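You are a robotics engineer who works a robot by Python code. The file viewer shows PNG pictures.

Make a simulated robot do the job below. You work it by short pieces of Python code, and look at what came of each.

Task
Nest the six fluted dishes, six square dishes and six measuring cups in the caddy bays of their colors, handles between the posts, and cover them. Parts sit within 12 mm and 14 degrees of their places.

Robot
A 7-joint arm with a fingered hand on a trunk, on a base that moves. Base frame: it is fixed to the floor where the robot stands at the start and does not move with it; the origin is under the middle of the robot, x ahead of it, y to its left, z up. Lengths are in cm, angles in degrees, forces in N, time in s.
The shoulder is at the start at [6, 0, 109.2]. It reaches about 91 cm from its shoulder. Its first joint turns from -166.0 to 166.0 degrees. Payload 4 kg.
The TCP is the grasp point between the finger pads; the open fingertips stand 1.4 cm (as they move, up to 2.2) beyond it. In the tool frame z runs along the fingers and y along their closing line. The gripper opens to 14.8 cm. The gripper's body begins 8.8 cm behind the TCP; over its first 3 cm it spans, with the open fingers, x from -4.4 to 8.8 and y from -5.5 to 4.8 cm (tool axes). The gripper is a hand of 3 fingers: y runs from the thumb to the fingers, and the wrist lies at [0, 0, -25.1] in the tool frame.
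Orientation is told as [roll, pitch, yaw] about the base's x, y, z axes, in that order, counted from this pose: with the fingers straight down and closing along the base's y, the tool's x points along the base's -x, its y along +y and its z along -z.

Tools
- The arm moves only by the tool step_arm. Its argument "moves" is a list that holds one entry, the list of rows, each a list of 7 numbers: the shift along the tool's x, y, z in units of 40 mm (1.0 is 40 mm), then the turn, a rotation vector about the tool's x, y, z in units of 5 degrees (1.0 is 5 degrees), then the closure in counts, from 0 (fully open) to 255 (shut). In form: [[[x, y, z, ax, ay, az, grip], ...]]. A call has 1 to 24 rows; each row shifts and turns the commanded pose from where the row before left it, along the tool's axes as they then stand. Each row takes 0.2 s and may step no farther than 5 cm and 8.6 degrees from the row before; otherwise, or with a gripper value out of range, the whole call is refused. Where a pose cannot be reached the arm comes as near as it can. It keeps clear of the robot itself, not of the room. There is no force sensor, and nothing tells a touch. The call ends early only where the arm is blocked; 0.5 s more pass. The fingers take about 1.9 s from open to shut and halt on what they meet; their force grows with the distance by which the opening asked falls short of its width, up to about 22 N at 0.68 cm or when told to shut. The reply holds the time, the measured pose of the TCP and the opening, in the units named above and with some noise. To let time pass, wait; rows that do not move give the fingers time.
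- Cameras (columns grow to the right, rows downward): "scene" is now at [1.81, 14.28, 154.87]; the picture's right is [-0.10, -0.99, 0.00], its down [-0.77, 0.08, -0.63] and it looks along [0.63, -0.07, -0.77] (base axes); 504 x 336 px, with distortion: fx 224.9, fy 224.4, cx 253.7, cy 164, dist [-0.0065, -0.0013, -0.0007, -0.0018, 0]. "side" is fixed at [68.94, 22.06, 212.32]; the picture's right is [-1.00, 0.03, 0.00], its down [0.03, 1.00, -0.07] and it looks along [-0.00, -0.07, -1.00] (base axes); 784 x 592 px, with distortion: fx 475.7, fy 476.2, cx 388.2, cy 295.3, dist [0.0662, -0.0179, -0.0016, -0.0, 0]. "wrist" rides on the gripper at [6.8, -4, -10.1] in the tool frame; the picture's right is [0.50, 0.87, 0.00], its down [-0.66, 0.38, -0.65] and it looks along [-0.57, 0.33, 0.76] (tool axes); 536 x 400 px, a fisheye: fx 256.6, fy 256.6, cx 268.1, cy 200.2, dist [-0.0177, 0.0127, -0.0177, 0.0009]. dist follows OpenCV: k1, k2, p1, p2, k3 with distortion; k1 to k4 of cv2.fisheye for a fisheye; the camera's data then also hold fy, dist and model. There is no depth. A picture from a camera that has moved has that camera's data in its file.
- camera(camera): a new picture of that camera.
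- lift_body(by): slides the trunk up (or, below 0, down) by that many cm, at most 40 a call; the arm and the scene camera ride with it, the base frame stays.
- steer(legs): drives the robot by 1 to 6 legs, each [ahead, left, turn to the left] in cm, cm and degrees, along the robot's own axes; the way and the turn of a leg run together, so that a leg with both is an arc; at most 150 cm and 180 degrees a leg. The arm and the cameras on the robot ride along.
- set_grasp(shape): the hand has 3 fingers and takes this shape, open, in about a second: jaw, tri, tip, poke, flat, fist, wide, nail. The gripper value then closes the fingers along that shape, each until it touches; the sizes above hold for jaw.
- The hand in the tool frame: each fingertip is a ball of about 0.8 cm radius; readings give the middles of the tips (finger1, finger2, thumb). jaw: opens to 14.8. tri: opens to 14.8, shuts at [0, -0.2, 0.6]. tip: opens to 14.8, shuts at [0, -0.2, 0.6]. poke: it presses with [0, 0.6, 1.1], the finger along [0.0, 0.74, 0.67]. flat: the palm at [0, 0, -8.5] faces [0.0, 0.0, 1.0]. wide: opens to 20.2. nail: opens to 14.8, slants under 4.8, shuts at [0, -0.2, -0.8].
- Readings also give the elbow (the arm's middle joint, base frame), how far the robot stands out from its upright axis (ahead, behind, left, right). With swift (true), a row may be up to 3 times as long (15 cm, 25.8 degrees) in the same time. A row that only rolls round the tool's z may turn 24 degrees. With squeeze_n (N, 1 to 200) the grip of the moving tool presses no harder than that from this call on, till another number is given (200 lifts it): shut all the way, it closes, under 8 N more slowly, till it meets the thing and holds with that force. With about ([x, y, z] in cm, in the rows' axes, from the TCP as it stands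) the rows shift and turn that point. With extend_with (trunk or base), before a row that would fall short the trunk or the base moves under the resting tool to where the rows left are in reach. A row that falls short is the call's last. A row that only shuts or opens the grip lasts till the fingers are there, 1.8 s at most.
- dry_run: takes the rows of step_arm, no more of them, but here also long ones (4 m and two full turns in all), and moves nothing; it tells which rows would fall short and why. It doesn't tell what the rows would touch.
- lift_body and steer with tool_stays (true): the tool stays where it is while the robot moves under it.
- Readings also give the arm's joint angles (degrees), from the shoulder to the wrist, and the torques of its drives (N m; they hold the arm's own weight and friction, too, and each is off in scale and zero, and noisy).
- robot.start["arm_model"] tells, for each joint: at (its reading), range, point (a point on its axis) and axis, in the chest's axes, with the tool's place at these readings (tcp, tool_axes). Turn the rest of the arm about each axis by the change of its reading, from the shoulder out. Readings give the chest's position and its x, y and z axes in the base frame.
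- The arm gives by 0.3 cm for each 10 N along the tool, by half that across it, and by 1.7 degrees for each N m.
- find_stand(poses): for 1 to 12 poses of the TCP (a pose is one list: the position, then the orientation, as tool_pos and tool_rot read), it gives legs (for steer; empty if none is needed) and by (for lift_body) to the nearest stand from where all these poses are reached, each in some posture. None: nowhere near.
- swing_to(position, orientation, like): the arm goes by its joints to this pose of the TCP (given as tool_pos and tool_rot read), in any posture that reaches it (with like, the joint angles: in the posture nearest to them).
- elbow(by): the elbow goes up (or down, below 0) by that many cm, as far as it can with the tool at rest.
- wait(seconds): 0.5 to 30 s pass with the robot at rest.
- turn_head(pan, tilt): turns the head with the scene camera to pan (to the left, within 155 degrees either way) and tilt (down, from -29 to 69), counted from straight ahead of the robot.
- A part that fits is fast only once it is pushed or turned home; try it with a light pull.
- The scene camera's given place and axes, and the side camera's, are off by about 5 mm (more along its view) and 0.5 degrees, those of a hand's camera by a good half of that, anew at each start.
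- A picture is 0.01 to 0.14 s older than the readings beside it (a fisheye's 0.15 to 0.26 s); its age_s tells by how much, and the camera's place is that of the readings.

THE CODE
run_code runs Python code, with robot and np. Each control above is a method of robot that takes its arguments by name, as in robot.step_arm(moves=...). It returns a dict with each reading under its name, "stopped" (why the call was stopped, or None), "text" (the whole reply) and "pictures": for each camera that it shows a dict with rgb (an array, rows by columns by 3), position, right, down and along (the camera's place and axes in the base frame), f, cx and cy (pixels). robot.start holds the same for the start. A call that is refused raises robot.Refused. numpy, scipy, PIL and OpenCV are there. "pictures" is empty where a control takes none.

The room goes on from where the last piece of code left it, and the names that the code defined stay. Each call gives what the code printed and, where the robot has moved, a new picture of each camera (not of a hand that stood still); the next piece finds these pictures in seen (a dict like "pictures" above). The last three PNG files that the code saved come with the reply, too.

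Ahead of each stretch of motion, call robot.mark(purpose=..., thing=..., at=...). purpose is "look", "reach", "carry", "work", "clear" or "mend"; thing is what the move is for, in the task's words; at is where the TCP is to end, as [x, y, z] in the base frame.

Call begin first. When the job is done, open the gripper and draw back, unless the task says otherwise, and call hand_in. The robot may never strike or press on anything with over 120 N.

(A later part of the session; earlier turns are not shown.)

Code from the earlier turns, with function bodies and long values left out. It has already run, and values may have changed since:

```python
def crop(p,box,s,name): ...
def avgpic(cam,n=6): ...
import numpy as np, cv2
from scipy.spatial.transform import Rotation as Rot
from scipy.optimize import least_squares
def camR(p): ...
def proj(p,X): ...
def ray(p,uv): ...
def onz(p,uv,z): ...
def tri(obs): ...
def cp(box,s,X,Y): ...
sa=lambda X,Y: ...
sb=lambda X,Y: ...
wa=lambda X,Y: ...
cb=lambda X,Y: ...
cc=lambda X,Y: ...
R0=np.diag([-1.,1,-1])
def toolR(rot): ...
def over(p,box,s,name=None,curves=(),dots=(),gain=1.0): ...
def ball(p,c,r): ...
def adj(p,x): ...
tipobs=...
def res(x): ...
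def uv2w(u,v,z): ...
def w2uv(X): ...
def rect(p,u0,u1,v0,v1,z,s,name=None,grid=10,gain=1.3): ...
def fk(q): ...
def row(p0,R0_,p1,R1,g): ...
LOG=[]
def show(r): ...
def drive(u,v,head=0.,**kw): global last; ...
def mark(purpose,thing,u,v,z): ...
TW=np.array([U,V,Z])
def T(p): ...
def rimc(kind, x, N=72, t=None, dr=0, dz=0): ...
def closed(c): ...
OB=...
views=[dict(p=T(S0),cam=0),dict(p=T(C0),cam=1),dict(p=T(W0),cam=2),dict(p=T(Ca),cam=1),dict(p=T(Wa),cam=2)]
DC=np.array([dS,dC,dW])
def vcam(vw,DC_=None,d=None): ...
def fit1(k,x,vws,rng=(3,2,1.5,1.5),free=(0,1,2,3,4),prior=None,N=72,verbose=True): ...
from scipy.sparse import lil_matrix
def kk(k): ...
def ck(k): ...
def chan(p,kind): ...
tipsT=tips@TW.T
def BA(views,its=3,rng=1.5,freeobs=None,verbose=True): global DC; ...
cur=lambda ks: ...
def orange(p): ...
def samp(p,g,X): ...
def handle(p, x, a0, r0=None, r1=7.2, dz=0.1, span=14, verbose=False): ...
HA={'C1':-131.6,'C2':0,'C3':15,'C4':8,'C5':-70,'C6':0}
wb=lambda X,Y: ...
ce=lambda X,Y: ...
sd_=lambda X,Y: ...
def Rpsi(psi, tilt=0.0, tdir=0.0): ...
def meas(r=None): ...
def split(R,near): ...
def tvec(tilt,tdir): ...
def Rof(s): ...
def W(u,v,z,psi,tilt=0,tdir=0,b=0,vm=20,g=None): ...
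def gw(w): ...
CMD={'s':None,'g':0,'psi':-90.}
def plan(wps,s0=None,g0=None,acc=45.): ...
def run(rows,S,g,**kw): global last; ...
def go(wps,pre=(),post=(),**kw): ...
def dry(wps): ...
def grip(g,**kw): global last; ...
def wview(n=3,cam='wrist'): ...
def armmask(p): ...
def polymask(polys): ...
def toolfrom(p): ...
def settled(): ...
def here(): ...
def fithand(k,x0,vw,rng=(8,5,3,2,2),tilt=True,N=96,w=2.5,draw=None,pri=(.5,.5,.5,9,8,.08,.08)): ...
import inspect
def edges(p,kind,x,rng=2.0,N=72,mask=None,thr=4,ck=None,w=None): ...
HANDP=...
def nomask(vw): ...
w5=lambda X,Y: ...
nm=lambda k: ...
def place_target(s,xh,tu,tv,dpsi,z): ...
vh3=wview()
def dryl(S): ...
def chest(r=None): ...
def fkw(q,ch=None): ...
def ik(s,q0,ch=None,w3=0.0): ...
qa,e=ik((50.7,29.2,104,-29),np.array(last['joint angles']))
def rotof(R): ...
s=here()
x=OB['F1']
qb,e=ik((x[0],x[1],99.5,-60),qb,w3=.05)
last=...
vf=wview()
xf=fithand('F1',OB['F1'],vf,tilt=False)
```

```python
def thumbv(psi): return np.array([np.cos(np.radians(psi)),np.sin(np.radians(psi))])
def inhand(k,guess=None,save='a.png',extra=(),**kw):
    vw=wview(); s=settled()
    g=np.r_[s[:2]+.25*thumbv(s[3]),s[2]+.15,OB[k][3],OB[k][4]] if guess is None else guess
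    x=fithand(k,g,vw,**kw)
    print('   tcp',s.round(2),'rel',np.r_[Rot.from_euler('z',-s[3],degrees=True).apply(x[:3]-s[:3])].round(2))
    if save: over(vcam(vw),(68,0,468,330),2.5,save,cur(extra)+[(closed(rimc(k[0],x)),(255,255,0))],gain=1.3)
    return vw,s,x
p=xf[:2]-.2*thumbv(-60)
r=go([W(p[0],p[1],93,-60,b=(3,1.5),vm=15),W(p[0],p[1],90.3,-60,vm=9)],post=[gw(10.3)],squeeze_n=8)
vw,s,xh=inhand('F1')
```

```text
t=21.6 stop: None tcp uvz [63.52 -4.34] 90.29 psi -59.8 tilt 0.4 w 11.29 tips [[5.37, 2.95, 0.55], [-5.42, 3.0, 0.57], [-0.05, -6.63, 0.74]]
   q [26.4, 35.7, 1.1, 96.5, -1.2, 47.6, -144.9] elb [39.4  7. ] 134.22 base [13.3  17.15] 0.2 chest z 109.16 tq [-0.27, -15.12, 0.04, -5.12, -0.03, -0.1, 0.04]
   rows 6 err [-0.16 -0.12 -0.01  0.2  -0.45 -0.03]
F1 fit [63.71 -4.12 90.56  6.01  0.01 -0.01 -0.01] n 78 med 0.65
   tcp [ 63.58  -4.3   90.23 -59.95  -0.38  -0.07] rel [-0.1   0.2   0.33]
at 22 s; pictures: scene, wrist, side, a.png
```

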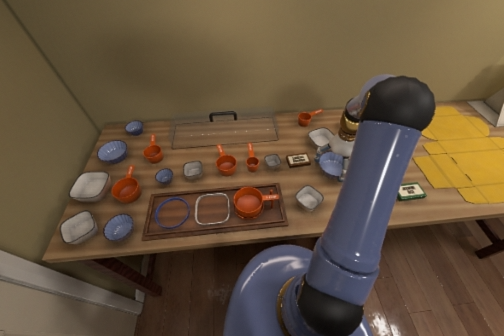

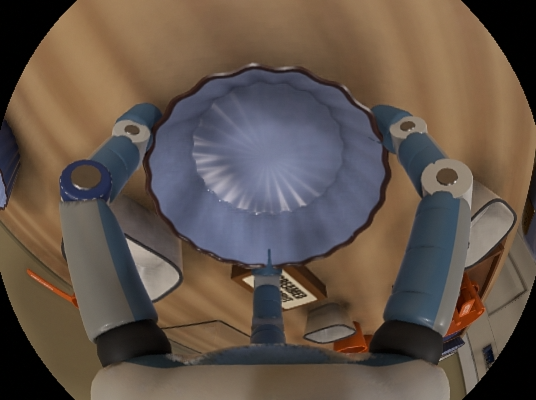

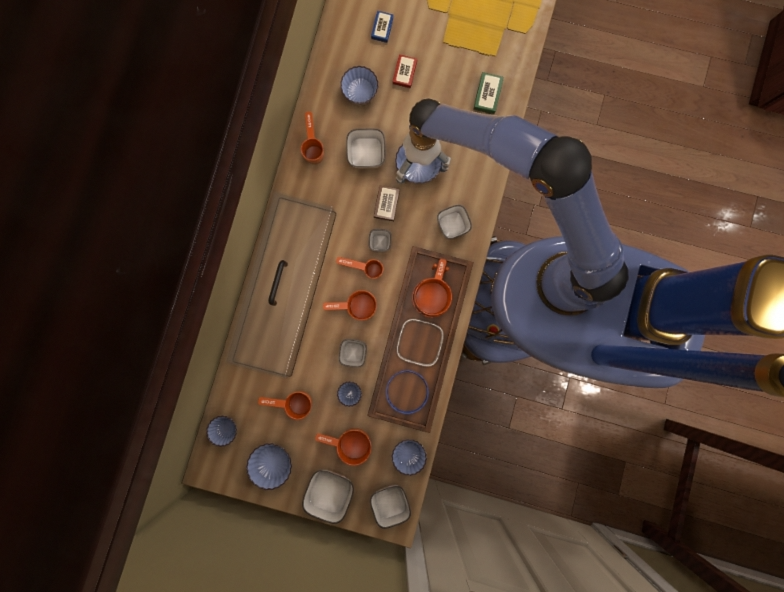

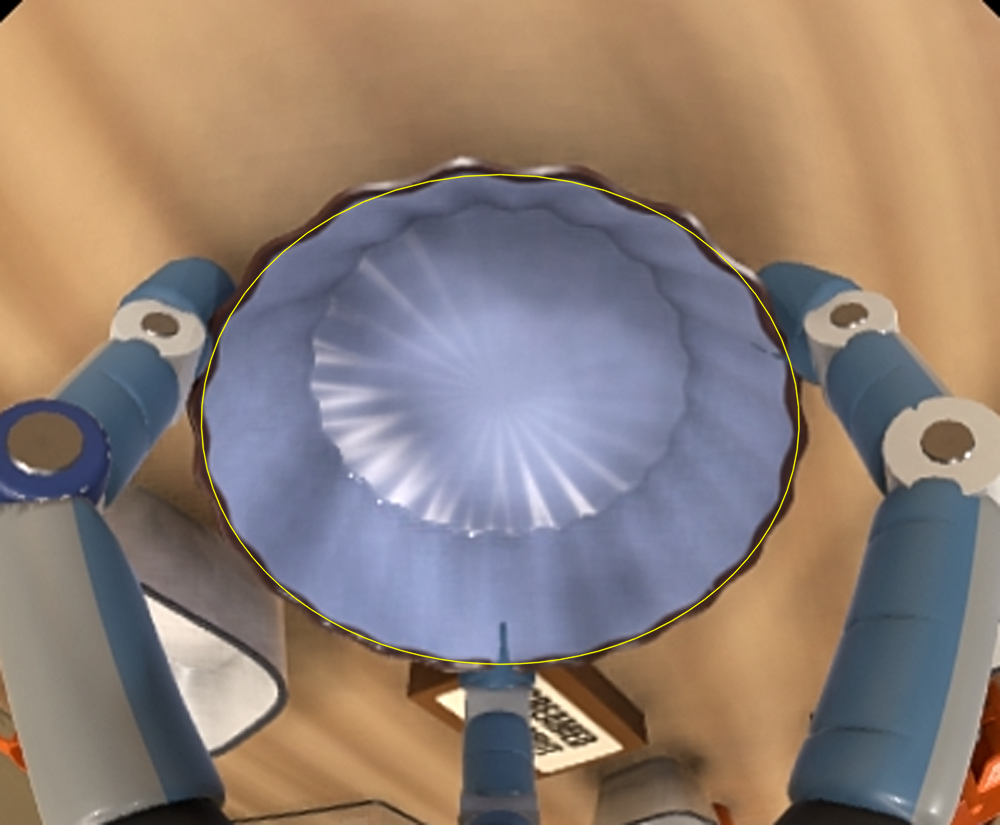

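```python
def fithand(k,x0,vw,rng=(9,6,4,4),tilt=True,N=120,w=None,pri=(.5,.5,.3,9,8,.04,.04),fixz=False):
    kind=k[0]; x=np.r_[x0[:5],(x0[5:7] if len(x0)>5 else (0,0))].astype(float); xi=x.copy(); c=vcam(vw)
    d=np.linalg.norm(x[:3]-c['position']); w=w or np.round(np.clip((.14 if kind=='C' else .2)*256/d,1.5,4.5)*4)/4
    free=[0,1]+([] if fixz else [2])+([4] if kind=='S' else [])+([5,6] if tilt else [])
    for rg in rng:
        t,e,n=edges(c,kind,x,rg,N,mask=vw.get('mask'),w=w,thr=3)
        def f(y):
            xx=x.copy(); xx[free]=y
            return np.r_[np.sum((proj(c,rimc(kind,xx,t=t))-e)*n,1),(xx-xi)[free]/np.array(pri)[free]]
        s=least_squares(f,x[free],loss='cauchy',f_scale=max(2.5 if kind=='F' else .8,rg/4)); x[free]=s.x
    print(k,'fit',x.round(2),'n',len(t),'med',np.median(np.abs(s.fun)).round(2))
    return x
xh=fithand('F1',np.r_[xh[:2],90.44,6.03,0],vw); xh0=fithand('F1',np.r_[xh[:2],90.44,6.03,0],vw,tilt=False)
def carry(k,s,xh,tu,tv,dpsi,zrel,zc=99.0,vdown=8,b1=(4.5,7),b2=(5,3),via=(),tilt=0,tdir=0):
    t=place_target(s,xh,tu,tv,dpsi,zrel); c=here()
    mark('carry',nm(k),*t[:3])
    wps=[dict(s=np.r_[c[0],c[1],zc,c[3:]],b=b1,vm=20,g=None)]+list(via)+[W(t[0],t[1],zc,t[3],tilt,tdir,b=b2,vm=22),W(t[0],t[1],(zrel+2) if zrel+2<zc-b2[1] else (zrel+zc)/2,t[3],tilt,tdir,b=.01,vm=13),W(t[0],t[1],zrel,t[3],tilt,tdir,vm=vdown)]
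    return wps
wps=carry('F1',s,xh0,51.12,54.05,0,90.87,zc=98.3); S=dry(wps); print(S[:,:3].round(1).T)
r=go(wps)
vw,s,xh=inhand('F1',guess=np.r_[51.12,54.05,91.05,6.03,0],extra=['RF','RS','F6','F4'])
```

```text
F1 fit [63.77 -4.15 90.53  6.03  0.   -0.01 -0.  ] n 114 med 0.83
F1 fit [63.75 -4.14 90.51  6.03  0.    0.    0.  ] n 114 med 0.83
20 every row is in reach
[[63.7 63.7 63.7 63.3 62.4 61.5 60.6 59.7 58.7 57.8 56.9 56.  55.1 54.2 53.2 52.3 51.4 51.  51.  51.  51. ]
 [-4.2 -4.2 -4.2 -2.3  1.6  5.8 10.  14.2 18.4 22.5 26.7 30.9 35.1 39.3 43.5 47.7 51.6 53.9 53.9 53.9 53.9]
 [90.3 91.3 94.  97.3 98.3 98.3 98.3 98.3 98.3 98.3 98.3 98.3 98.3 98.3 98.3 98.3 98.  96.  93.5 91.9 90.9]]
t=26.0 stop: None tcp uvz [50.94 53.87] 91.1 psi -59.9 tilt 0.1 w 11.26 tips [[5.34, 2.83, 0.69], [-5.41, 2.91, 0.64], [-0.03, -6.69, 0.69]]
   q [-36.6, 35.6, 17.1, 97.3, -13.0, 49.2, -60.8] elb [36.8 31.1] 134.33 base [13.3  17.15] 0.3 chest z 109.19 tq [0.35, -12.97, 0.39, -4.06, -0.17, 0.14, 0.08]
   rows 20 err [-0.01 -0.02  0.23  0.05 -0.05  0.09]
F1 fit [51.22 53.96 91.28  6.03  0.    0.    0.01] n 111 med 0.75
   tcp [ 50.96  53.85  91.   -59.88  -0.09   0.08] rel [0.04 0.28 0.27]
at 26 s; pictures: scene, wrist, side, a.png
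```

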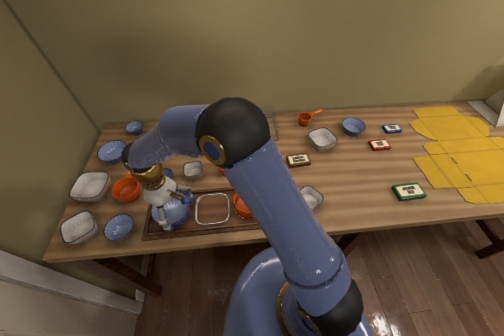

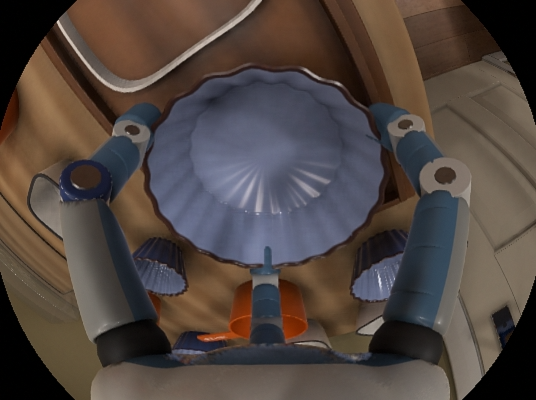

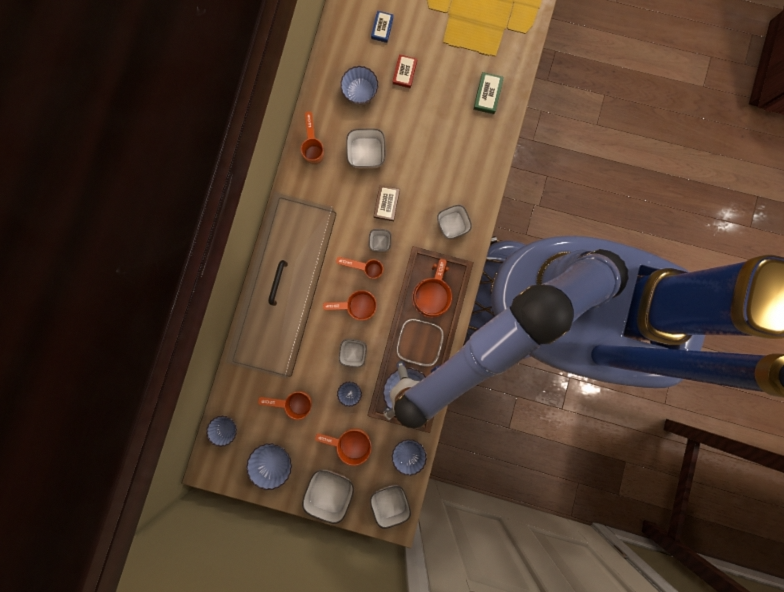

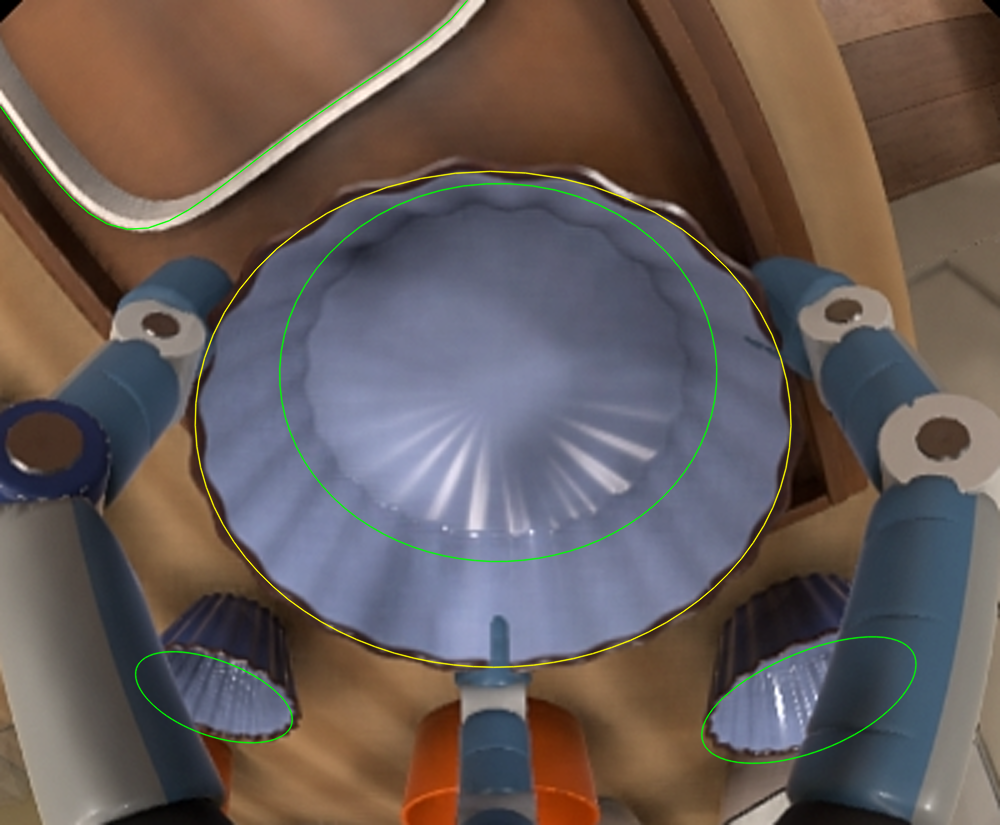

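```python
mark('clear',nm('F1'),51,53.9,98)
s=here(); r=go([W(s[0],s[1],98,s[3])],pre=[gw(13.8)])
vc=[vcam(v) for v in views]
print('door handle',tri([(vc[1],np.array([30,158.])),(vc[2],cp((0,0),2.5,1155,755))]))
print('door foot',onz(vc[1],np.array([148,248.]),0),onz(vc[0],np.array([600,526.]),0))
vs=wview(4,'side'); vw=wview(); vw['mask']=polymask(HANDP[3:])
x=fit1('F1',np.r_[51.2,54,91.05,6.01,0],[vs],free=(0,1)); fit1('C1',np.r_[51.1,29,91.8,4.59,0],[vs],free=(0,1))
x=fithand('F1',np.r_[x[:3],6.03,0],vw)
over(vcam(vw),(0,0,536,400),2.7,'a.png',cur(['RS','F6','F4','C2','S5','S3','S1'])+[closed(rimc('F',x))],gain=1.3)
```

```text
t=28.4 stop: None tcp uvz [50.97 53.8 ] 98.05 psi -59.9 tilt 0.1 w 13.89 tips [[6.72, 3.85, 0.65], [-6.68, 3.8, 0.6], [0.01, -7.81, 0.63]]
   q [-35.0, 29.3, 19.1, 93.7, -10.7, 58.7, -62.7] elb [34.3 29.1] 137.0 base [13.3  17.15] 0.2 chest z 109.18 tq [-0.07, -13.36, 1.31, -6.38, 0.01, 0.05, -0.03]
   rows 5 err [ 0.01 -0.08  0.05  0.05  0.09  0.05]
door handle (array([ 27.99156902,  88.32102902, 103.74069602]), [array([0.1, 0.8]), array([-0.2,  0.7])])
door foot [34.53170253 94.75863484  0.        ] [-47.34504614  96.20008897   0.        ]
F1 [51.31 53.94 91.05  6.01  0.  ] [28] med 0.18
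C1 [51.15 29.04 91.8   4.59  0.  ] [54] med 0.07
F1 fit [51.25 53.94 91.49  6.03  0.    0.01 -0.  ] n 98 med 0.78
at 28 s; pictures: scene, wrist, side, a.png
```

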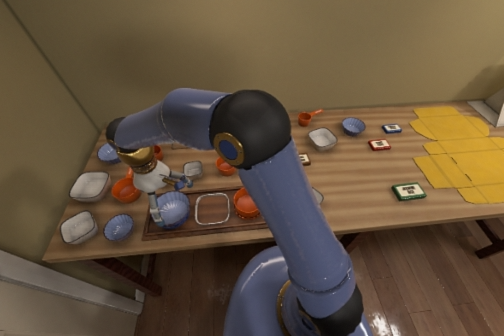

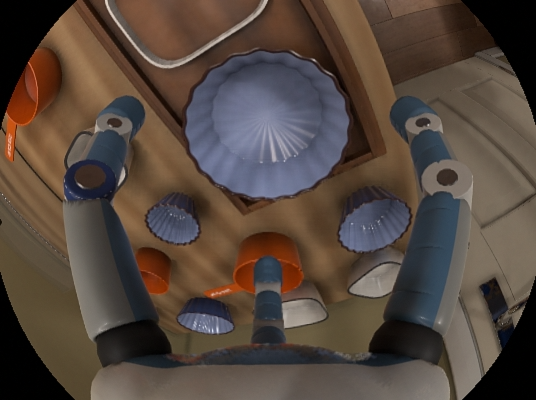

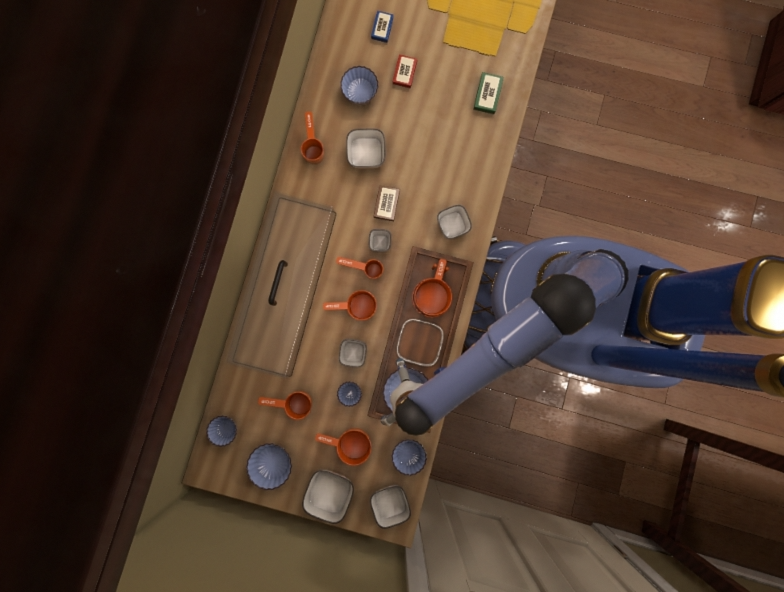

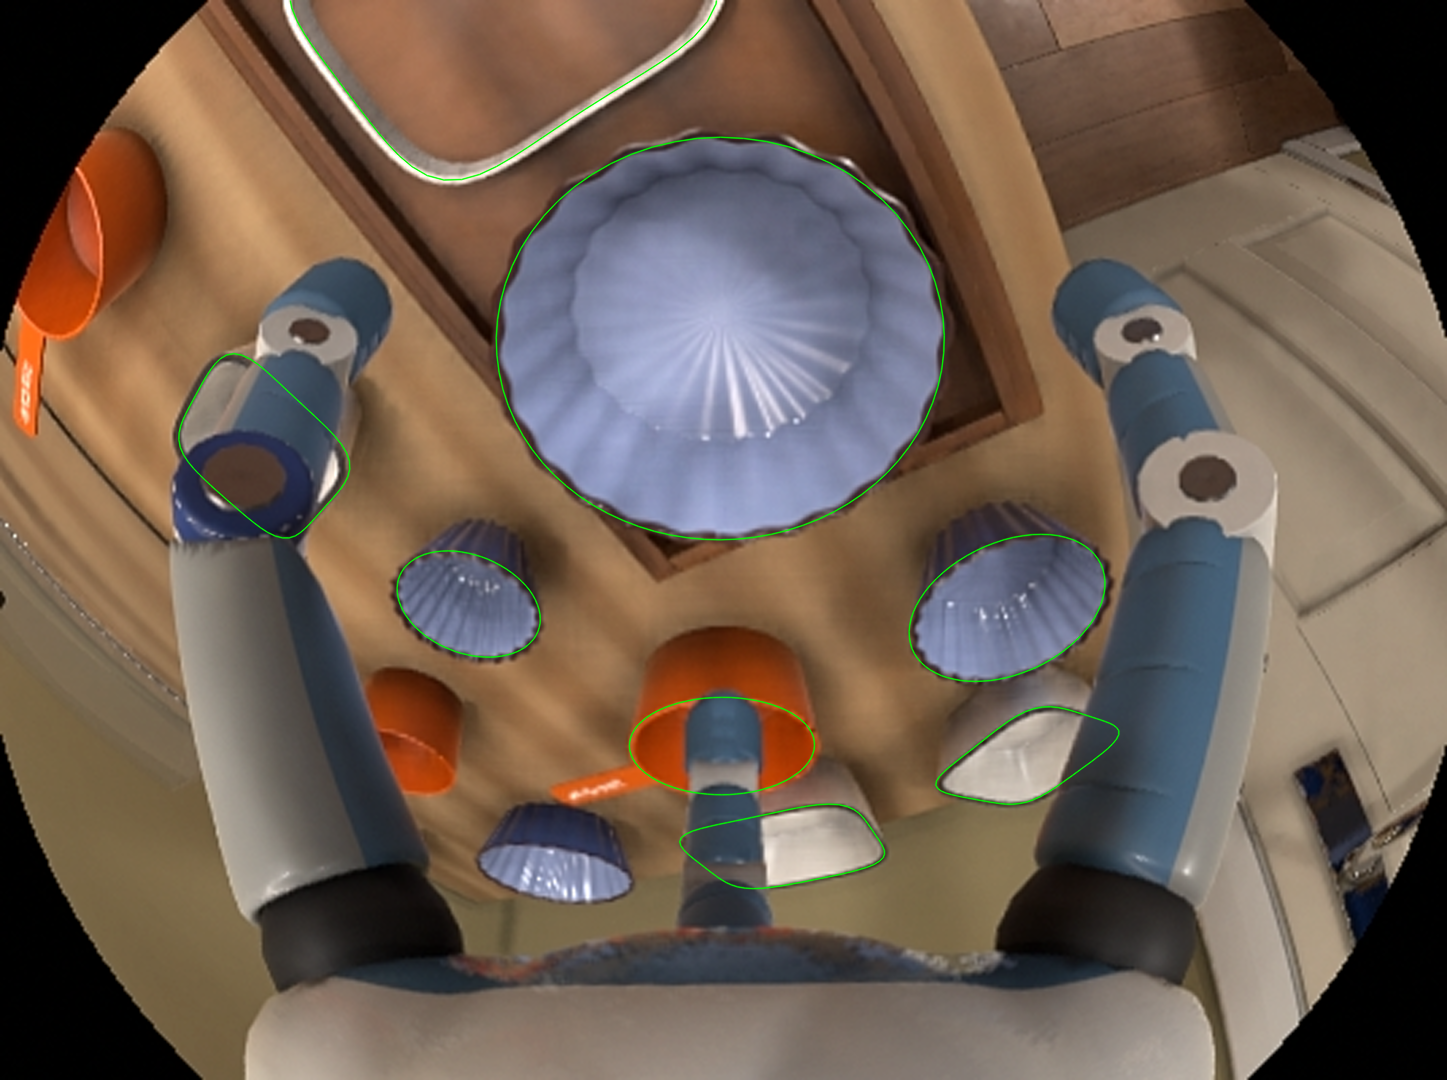

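```python
x=OB['C2']; mark('reach',nm('C2'),x[0],x[1],91)
r=drive(14.3,57.5,tool_stays=True); CMD['s']=None
print(r['text'])
```

```text
leg [ 1.07 40.35 -0.2 ]
t=37.4 stop: None tcp uvz [51.   53.99] 97.89 psi -59.8 tilt 0.1 w 13.89 tips [[6.72, 3.85, 0.65], [-6.68, 3.8, 0.6], [0.01, -7.81, 0.63]]
   q [7.7, 2.1, 1.2, 131.4, 0.0, 46.6, -126.6] elb [25.1 56.7] 142.78 base [14.16 57.25] 0.3 chest z 109.06 tq [-0.24, -6.6, 0.51, -5.2, 0.0, -0.11, 0.06]
time_s: 37.4
tool_pos: [64.23, 37.28, 97.89]
tool_rot: [0.1, 0.1, 13.7]
grip_width: 13.89
shape: jaw
fingertips: [[6.72, 3.85, 0.65], [-6.68, 3.8, 0.6], [0.01, -7.81, 0.63]]
joint angles: [7.7, 2.1, 1.2, 131.4, 0.0, 46.6, -126.6]
joint torques: [-0.24, -6.6, 0.51, -5.2, 0.0, -0.11, 0.06]
elbow: [40.15, 47.21, 142.78]
trunk travel left (down, up): [-52.7, 6.3]
robot x, y, heading: [29.84, 50.87, -16.2]
stands out: [41.8, 32.1, 32.7, 31.0]
chest position: [30.22, 51.04, 109.06]
chest axes: [[0.9587, -0.2843, 0.0], [0.2843, 0.9587, 0.0], [0.0, 0.0, 1.0]]
head pan, tilt: [-6.0, 50.6]
at 37 s; pictures: scene, wrist, side
```

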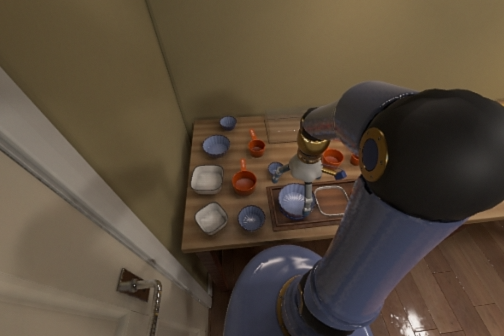

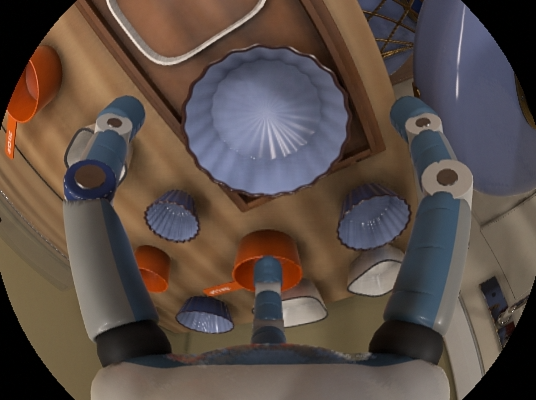

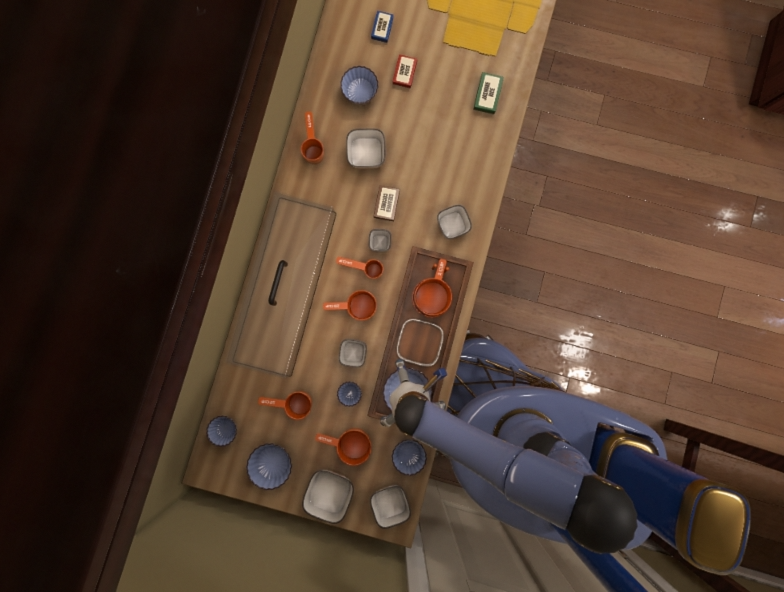

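```python
vw_prev=vw
vw=wview(); vw['mask']=polymask(HANDP[3:]); print(settled().round(2))
for v_ in (vw_prev,vw):
    x=fithand('F1',np.r_[51.25,53.94,91.3,6.03,0],v_)
    for k in ('F6','F4'): fithand(k,OB[k],v_,tilt=False,fixz=True,rng=(4,3,2))
vcB=wview(4,'scene')
over(vcam(vcB),(170,100,390,260),6,'a.png',cur(['RS','F6','F4','C2','S3','S1','F2','F5','C4','C3'])+[closed(rimc('F',x))],gain=1.3)
print(vcB['p']['position'])
```

```text
[ 51.    54.03  97.93 -59.9    0.07   0.08]
F1 fit [51.24 53.94 91.51  6.03  0.    0.   -0.01] n 98 med 0.8
F6 fit [65.33 58.26 90.13  2.98 -0.33  0.    0.  ] n 99 med 0.35
F4 fit [46.63 69.22 90.5   4.2  -0.03  0.    0.  ] n 103 med 0.36
F1 fit [51.17 54.09 91.08  6.03  0.    0.02  0.  ] n 94 med 0.74
F6 fit [64.89 58.2  90.13  2.98 -0.33  0.    0.  ] n 105 med 0.29
F4 fit [46.53 68.95 90.5   4.2  -0.03  0.    0.  ] n 107 med 0.44
[ 16.26454893  71.77509908 154.85      ]
at 37 s; pictures: a.png
```

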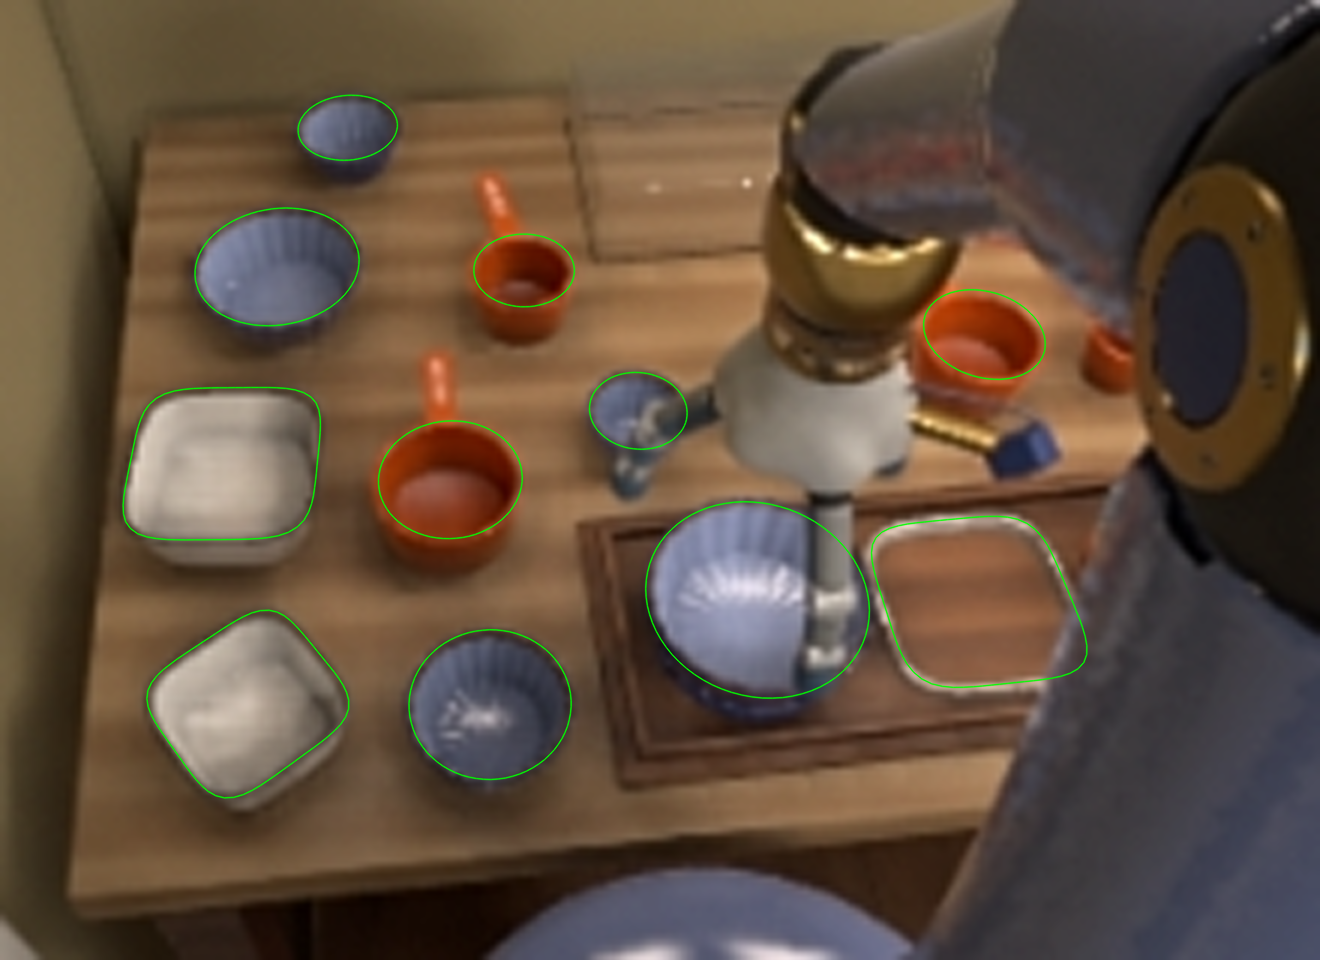

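```python
src=inspect.getsource(BA) if False else None
def BA(views,its=3,rng=1.5,verbose=True,tie=()):
    global DC
    from scipy.optimize._numdiff import approx_derivative, group_columns
    ks=[k for k in OB if any(k in vw['see'] for vw in views)]
    for it in range(its):
        E=[]
        for i,vw in enumerate(views):
            c=vcam(vw)
            for k in vw['see']:
                d=np.linalg.norm(OB[k][:3]-c['position']); w=np.round(np.clip((.14 if kk(k)=='C' else .2)*256/d,1.5,4.5)*4)/4
                t,e,n=edges(c,kk(k),OB[k],rng if vw['cam']<2 else rng*max(1,25/d),60,mask=vw.get('mask'),ck=ck(k),w=w)
                if len(t)>5: E.append((i,ks.index(k),t,e,n,max(.5,30/d if k[0]=='F' else 14/d)))
        nv=len(views); o0=18+6*nv
        x0=np.r_[DC.ravel(),np.concatenate([vw['d'] for vw in views]),np.concatenate([OB[k][:5] for k in ks])]
        def f(x):
            D=x[:18].reshape(3,6); cs=[vcam(vw,D,x[18+6*i:24+6*i]) for i,vw in enumerate(views)]; O=x[o0:].reshape(-1,5)
            r=[np.sum((proj(cs[i],rimc(kk(ks[j]),O[j],t=t))-e)*n,1)/sg for i,j,t,e,n,sg in E]
            r=[np.sign(a)*np.sqrt(np.log1p((a/.9)**2))*.9 for a in r]
            pr=[(proj(cs[c],tipsT[t])-uv)/[1,1.1,3][c] for c,t,uv in tipobs]
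            pr+=[D[i]/(np.array([.3,.3,.5,.3,.3,.3])*s*1.2) for i,s in enumerate((1,1,.55))]
            pr+=[x[18+6*i:24+6*i]/[[.001]*6,[.12]*3+[.1]*3,[.2]*6][vw['cam']] for i,vw in enumerate(views)]
            pr.append((O[:,4]-x0[o0:].reshape(-1,5)[:,4])/3); pr.append((O[:,2]-x0[o0:].reshape(-1,5)[:,2])/2)
            pr.append([(O[ks.index(a),3]-O[ks.index(b),3])/.005 for a,b in tie])
            return np.concatenate(r+pr)
        x=x0.copy(); m=len(f(x)); sp=lil_matrix((m,len(x)),dtype=int); a=0
        for i,j,t,e,n,sg in E:
            b=a+len(t); c=views[i]['cam']; sp[a:b,6*c:6*c+6]=1; sp[a:b,18+6*i:24+6*i]=1; sp[a:b,o0+5*j:o0+5*j+5]=1; a=b
        for c,t,uv in tipobs: sp[a:a+2,6*c:6*c+6]=1; sp[a:a+2,18+6*c:24+6*c]=1; a+=2
        for i in range(o0): sp[a,i]=1; a+=1
        for o in (4,2):
            for j in range(len(ks)): sp[a,o0+5*j+o]=1; a+=1
        for p_,q_ in tie: sp[a,o0+5*ks.index(p_)+3]=1; sp[a,o0+5*ks.index(q_)+3]=1; a+=1
        grp=group_columns(sp)
        for gn in range(4):
            r=f(x); J=approx_derivative(f,x,method='2-point',abs_step=1e-4,sparsity=(sp,grp)).toarray()
            H=J.T@J; x=x-np.linalg.solve(H+1e-6*np.eye(len(x)),J.T@r)
        DC=x[:18].reshape(3,6)
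        for i,vw in enumerate(views): vw['d']=x[18+6*i:24+6*i]
        for j,k in enumerate(ks): OB[k]=x[o0+5*j:o0+5*j+5]
        print('rms',np.sqrt(np.mean(f(x)**2)).round(3))
    if verbose:
        print(DC.round(2))
        for vw in views: print(vw['cam'],vw['d'].round(2),'world',(camR(vw['p']).T@vw['d'][:3]).round(2))
        for j,k in enumerate(ks): print(k,OB[k].round(2))
OB['F1b']=np.r_[51.22,54,91.25,6.01,0]; OB['C1b']=np.r_[51.15,29.04,92,4.59,0]
vsB=wview(6,'side'); vsB['see']=['C1b','RS']; vs['see']=['C1b']
vcB['see']=['F1b','F6','F4','C2','S3','S1','F2','F5','C4','C3','RS']; vcB['mask']=polymask([[(275,160),(300,135),(330,140),(330,180),(315,220),(303,220),(300,180)],[(375,160),(400,160),(400,260),(325,260)]])
HP2=[[(50,400),(55,165),(100,110),(125,92),(147,110),(125,150),(116,205),(175,345),(175,400)],[(490,400),(475,165),(440,110),(410,92),(390,110),(410,160),(418,200),(368,345),(368,400)],[(250,253),(286,253),(286,400),(250,400)],HANDP[3]]
for v_ in (vw_prev,vw): v_['see']=['F1b','F6','F4','C2','S3','S1','F2','RS']; v_['mask']=polymask(HP2)
vf['see']=['F1','S2','F3','S6','C6']; vf['mask']=polymask(HP2)
vh3['see']=['C1b','C6']; vh3['mask']=polymask(HANDP)
views+= [vsB,vcB,vw_prev,vw,vf,vh3]
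tie=[('F1','F1b'),('C1','C1b')]
BA(views,its=2,rng=3,verbose=False,tie=tie); BA(views,its=2,rng=1.5,tie=tie)
```

```text
rms 0.493
rms 0.493
rms 0.456
rms 0.456
[[ 0.52 -0.26  0.53  0.03  0.17  0.12]
 [ 0.54  0.05 -0.67  0.63  0.27 -0.19]
 [ 0.02  0.02  0.29 -0.23 -0.36 -0.23]]
0 [ 0. -0.  0. -0.  0.  0.] world [ 0. -0. -0.]
1 [ 0.04 -0.   -0.12  0.04  0.   -0.02] world [-0.06 -0.05  0.09]
2 [ 0.02  0.15 -0.1  -0.1  -0.1   0.02] world [0.02 0.05 0.18]
1 [ 0.    0.02 -0.02  0.04 -0.01  0.02] world [-0.03 -0.    0.01]
2 [ 0.04 -0.01  0.01 -0.11 -0.02  0.05] world [-0.02  0.03 -0.01]
2 [-0.03 -0.06 -0.27 -0.06 -0.12 -0.12] world [-0.13 -0.19  0.16]
2 [-0.01  0.04  0.19 -0.04  0.08  0.07] world [ 0.01  0.16 -0.12]
0 [ 0.  0. -0.  0. -0. -0.] world [-0.  0.  0.]
1 [ 0.02 -0.01  0.11 -0.02  0.03 -0.01] world [ 0.07 -0.03 -0.08]
2 [ 0.04 -0.09  0.2   0.03 -0.11 -0.12] world [ 0.    0.07 -0.2 ]
2 [-0.11  0.13 -0.11 -0.1  -0.11 -0.16] world [ 0.1  -0.03  0.16]
2 [ 0.06 -0.13 -0.02  0.03  0.02 -0.05] world [-0.1  -0.07 -0.07]
2 [ 0.02 -0.01  0.21  0.12  0.    0.06] world [-0.02  0.13 -0.16]
F1 [63.71 -4.39 90.29  6.03 -2.3 ]
F2 [79.63 80.39 90.26  5.45 -1.77]
F3 [ 83.84 -19.5   90.06   4.8    0.01]
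F4 [46.64 69.34 90.28  4.22 -0.11]
F5 [93.52 75.32 89.9   3.64 -0.96]
F6 [65.17 58.37 89.9   3.   -0.33]
S1 [63.6  83.45 90.57  5.5  -5.18]
S2 [77.85 -3.77 90.23  4.94 16.82]
S3 [ 48.11  81.86  90.43   4.37 -56.77]
S4 [50.67  8.94 90.13  3.82 36.86]
S5 [67.07 48.37 90.03  3.31  6.79]
S6 [68.   18.53 89.91  2.71 11.29]
C1 [49.39 -3.8  91.08  4.6  -5.73]
C2 [60.49 70.29 91.12  4.14 -0.36]
C3 [68.01 35.89 91.02  3.75  0.57]
C4 [76.72 64.13 90.98  3.31 -0.22]
C5 [91.03  0.25 90.65  2.88 -0.2 ]
C6 [67.54 26.19 90.69  2.37 -1.38]
RC [51.1  29.18 88.28  4.98  3.07]
RS [51.1  41.23 88.13  5.34 -0.07]
RF [51.06 54.24 88.02  5.23  2.78]
F1b [51.22 54.11 91.13  6.04  0.26]
C1b [51.09 29.17 91.87  4.6  -2.72]
at 37 s; pictures: none, as the robot has not moved
```

```python
ZR={'F':[90.29,90.22,90.12,90.08,89.97,89.9],'S':[90.47,90.3,90.27,90.13,90.03,89.91],'C':[91.08,91.05,90.98,90.92,90.78,90.7]}
def hover(k,psi,w,dz=5.5,zc=None,tilt=0,tdir=0,off=(0,0),pre=(),b1=(3,5),via=()):
    x=OB[k]; c=here(); zc=zc or 98.; mark('reach',nm(k),x[0],x[1],x[2])
    u,v=x[0]+off[0],x[1]+off[1]; wps=[]
    if c[2]<zc-1: wps.append(dict(s=np.r_[c[0],c[1],zc,c[3:]],b=b1,vm=20,g=None))
    wps+=list(via)
    if zc-(x[2]+dz)>.7: wps+=[W(u,v,zc,psi,tilt,tdir,b=(7,zc-x[2]-dz),g=gw(w),vm=22),W(u,v,x[2]+dz,psi,tilt,tdir,vm=15)]
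    else: wps+=[W(u,v,x[2]+dz,psi,tilt,tdir,g=gw(w),vm=22)]
    return wps
def look(k,x0=None,save='a.png',extra=(),ha=None):
    vw=wview(); vw['mask']=polymask(HANDP[3:]); s=settled()
    x=fithand(k,OB[k] if x0 is None else x0,vw,tilt=False,rng=(7,5,3,3)); print('   tcp',s.round(2),'d',(x[:5]-OB[k][:5]).round(2))
    a=None; cv_=[(closed(rimc(k[0],x)),(255,255,0))]
    if ha is not None:
        a,w=handle(vcam(vw),x,ha,r1=7.5); a,w=handle(vcam(vw),x,a,r1=7.5); print('   handle',round(a,2),round(w,2))
        cv_.append((np.array([[x[0]+r*np.cos(np.radians(a)),x[1]+r*np.sin(np.radians(a)),x[2]+.1] for r in np.linspace(x[3],9.5,8)]),(255,255,0)))
    if save: over(vcam(vw),(40,0,496,350),2.2,save,cur(extra)+cv_,gain=1.3)
    return vw,s,x,a
wps=hover('C2',-60,10.6); dry(wps); r=go(wps)
vw,s,x,a=look('C2',ha=HA['C2'],extra=['S1','F6','F4','S3','C4'])
```

```text
7 every row is in reach
t=39.3 stop: None tcp uvz [60.55 70.2 ] 96.67 psi -59.9 tilt 0.2 w 10.61 tips [[5.21, 3.04, 0.58], [-5.36, 3.07, 0.62], [0.0, -6.05, 0.55]]
   q [-8.9, 20.3, 10.4, 109.8, -4.6, 50.5, -98.4] elb [35.3 60.3] 139.69 base [14.15 57.25] 0.3 chest z 109.06 tq [0.28, -11.83, 0.76, -5.48, 0.09, -0.1, -0.03]
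   rows 7 err [ 0.05 -0.09  0.05  0.1  -0.01  0.22]
C2 fit [60.43 70.24 91.17  4.14 -0.36  0.    0.  ] n 88 med 0.16
   tcp [ 60.44  70.24  96.71 -59.96   0.04   0.21] d [-0.06 -0.04  0.05  0.    0.  ]
   handle -0.74 1.89
at 39 s; pictures: scene, wrist, side, a.png
```

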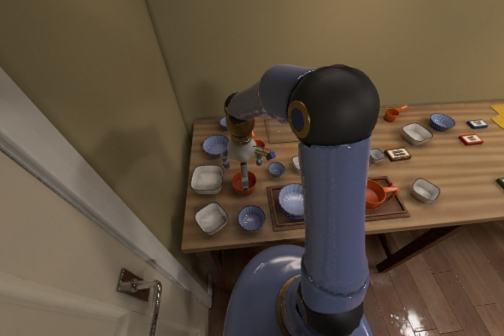

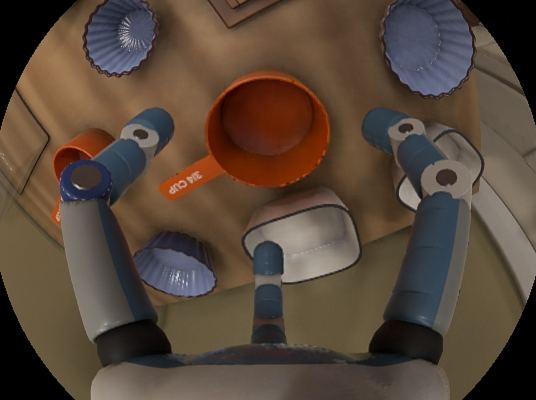

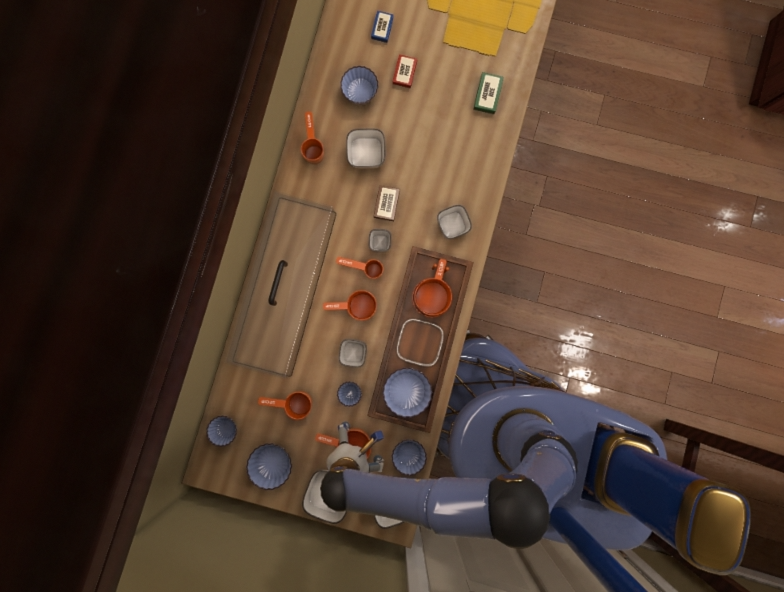

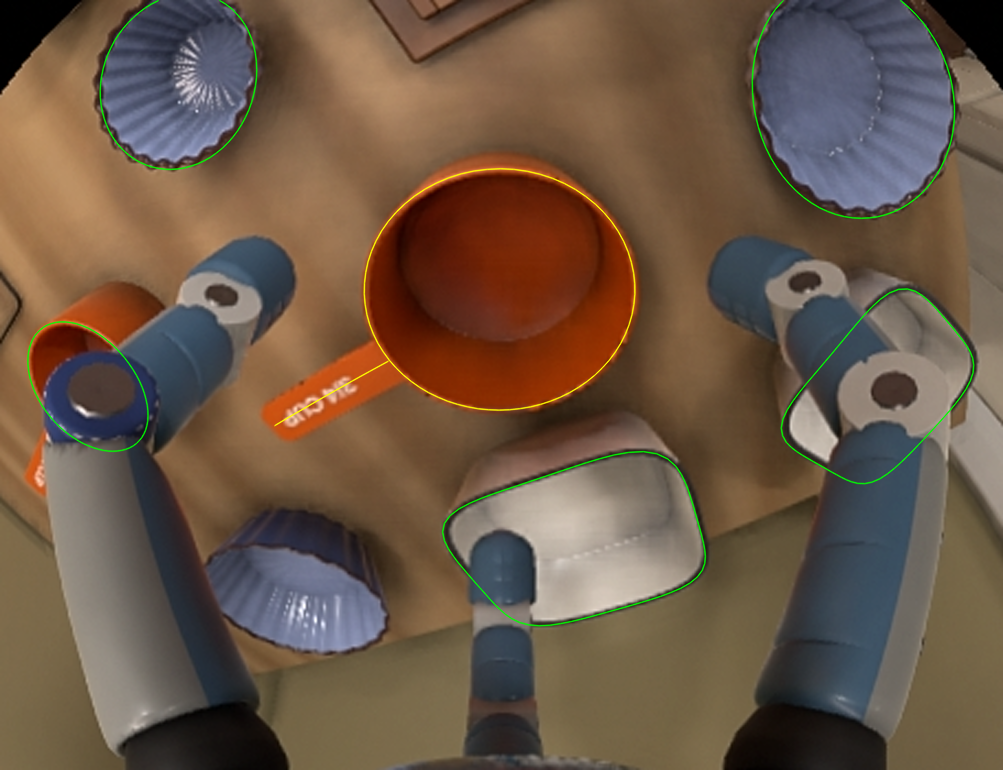

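```python
def pick(k,s,x,psi,depth,wclose,sq=8,toff=.15,tilt=0,tdir=0):
    c=here(); d=c-s
    p=x[:2]-toff*thumbv(psi)+d[:2]; z=x[2]-depth+.58+d[2]-.06
    return go([W(p[0],p[1],z+2,psi,tilt,tdir,b=(2,1),vm=14),W(p[0],p[1],z,psi,tilt,tdir,vm=9)],post=[gw(wclose)],squeeze_n=sq)
r=pick('C2',s,x,-60,.55,6.8)
vw,s,xh=inhand('C2',guess=x,save=None); a,w=handle(vcam(vw),xh,0,r1=7.5,dz=0); print('handle',a,w)
assert 7.3<r['grip_width']<8.5
t=place_target(s,xh,51.1,29.17,-90-a,97.); c=here(); mark('carry',nm('C2'),t[0],t[1],93.4)
wps=[dict(s=np.r_[c[0],c[1],98.3,c[3:]],b=(4,7),vm=20,g=None),W(t[0],t[1],98.3,t[3],b=(4,1.3),vm=22),W(t[0],t[1],97,t[3],vm=12)]
dry(wps); r=go(wps)
vw,s,xh=inhand('C2',guess=np.r_[51.1,29.17,xh[2]-s[2]+97,4.14,0],extra=['C1b','RS','RC','C6','S6','S4']); a,w=handle(vcam(vw),xh,-90,r1=7.5,dz=0,verbose=True); print('handle',a,w)
```

```text
t=41.5 stop: None tcp uvz [60.5  70.42] 91.06 psi -59.8 tilt 0.1 w 8.09 tips [[4.03, 2.15, 0.61], [-3.9, 2.22, 0.66], [0.0, -5.23, 0.6]]
   q [-9.5, 26.0, 9.8, 112.8, -6.3, 41.8, -97.0] elb [38.1 60.7] 137.87 base [14.16 57.25] 0.3 chest z 109.06 tq [0.01, -12.16, 0.68, -5.11, 0.04, -0.06, -0.03]
   rows 5 err [0.09 0.   0.01 0.2  0.04 0.14]
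C2 fit [60.7  70.08 91.04  4.14 -0.36 -0.   -0.  ] n 91 med 0.24
   tcp [ 60.52  70.26  91.01 -59.92  -0.03   0.14] rel [0.24 0.06 0.03]
handle 0.49094365488715447 1.9124999999999999
15 every row is in reach
t=45.0 stop: None tcp uvz [51.13 29.13] 97.18 psi -150.5 tilt 0.1 w 8.06 tips [[3.85, 2.04, 0.61], [-3.88, 2.11, 0.61], [0.0, -5.23, 0.6]]
   q [27.2, 20.0, -18.4, 110.0, 8.0, 51.4, -79.2] elb [33.1 49.8] 139.37 base [14.15 57.25] 0.3 chest z 109.06 tq [0.19, -11.09, -0.34, -5.89, 0.08, -0.09, -0.02]
   rows 15 err [-0.15 -0.22  0.18 -0.09  0.09  0.05]
C2 fit [50.91 29.02 97.25  4.14  0.    0.01 -0.  ] n 109 med 0.29
   tcp [  51.29   29.31   97.11 -150.47    0.08    0.06] rel [0.48 0.06 0.14]
[[4.84 5.22 5.6  5.98 6.36 6.74 7.12 7.5 ]
 [0.06 0.06 0.07 0.07 0.07 0.09 0.1  0.1 ]
 [1.87 1.87 1.9  1.9  1.9  1.87 1.9  1.9 ]]
handle -89.2581508916841 1.8999999999999995
at 45 s; pictures: scene, wrist, side, a.png
```

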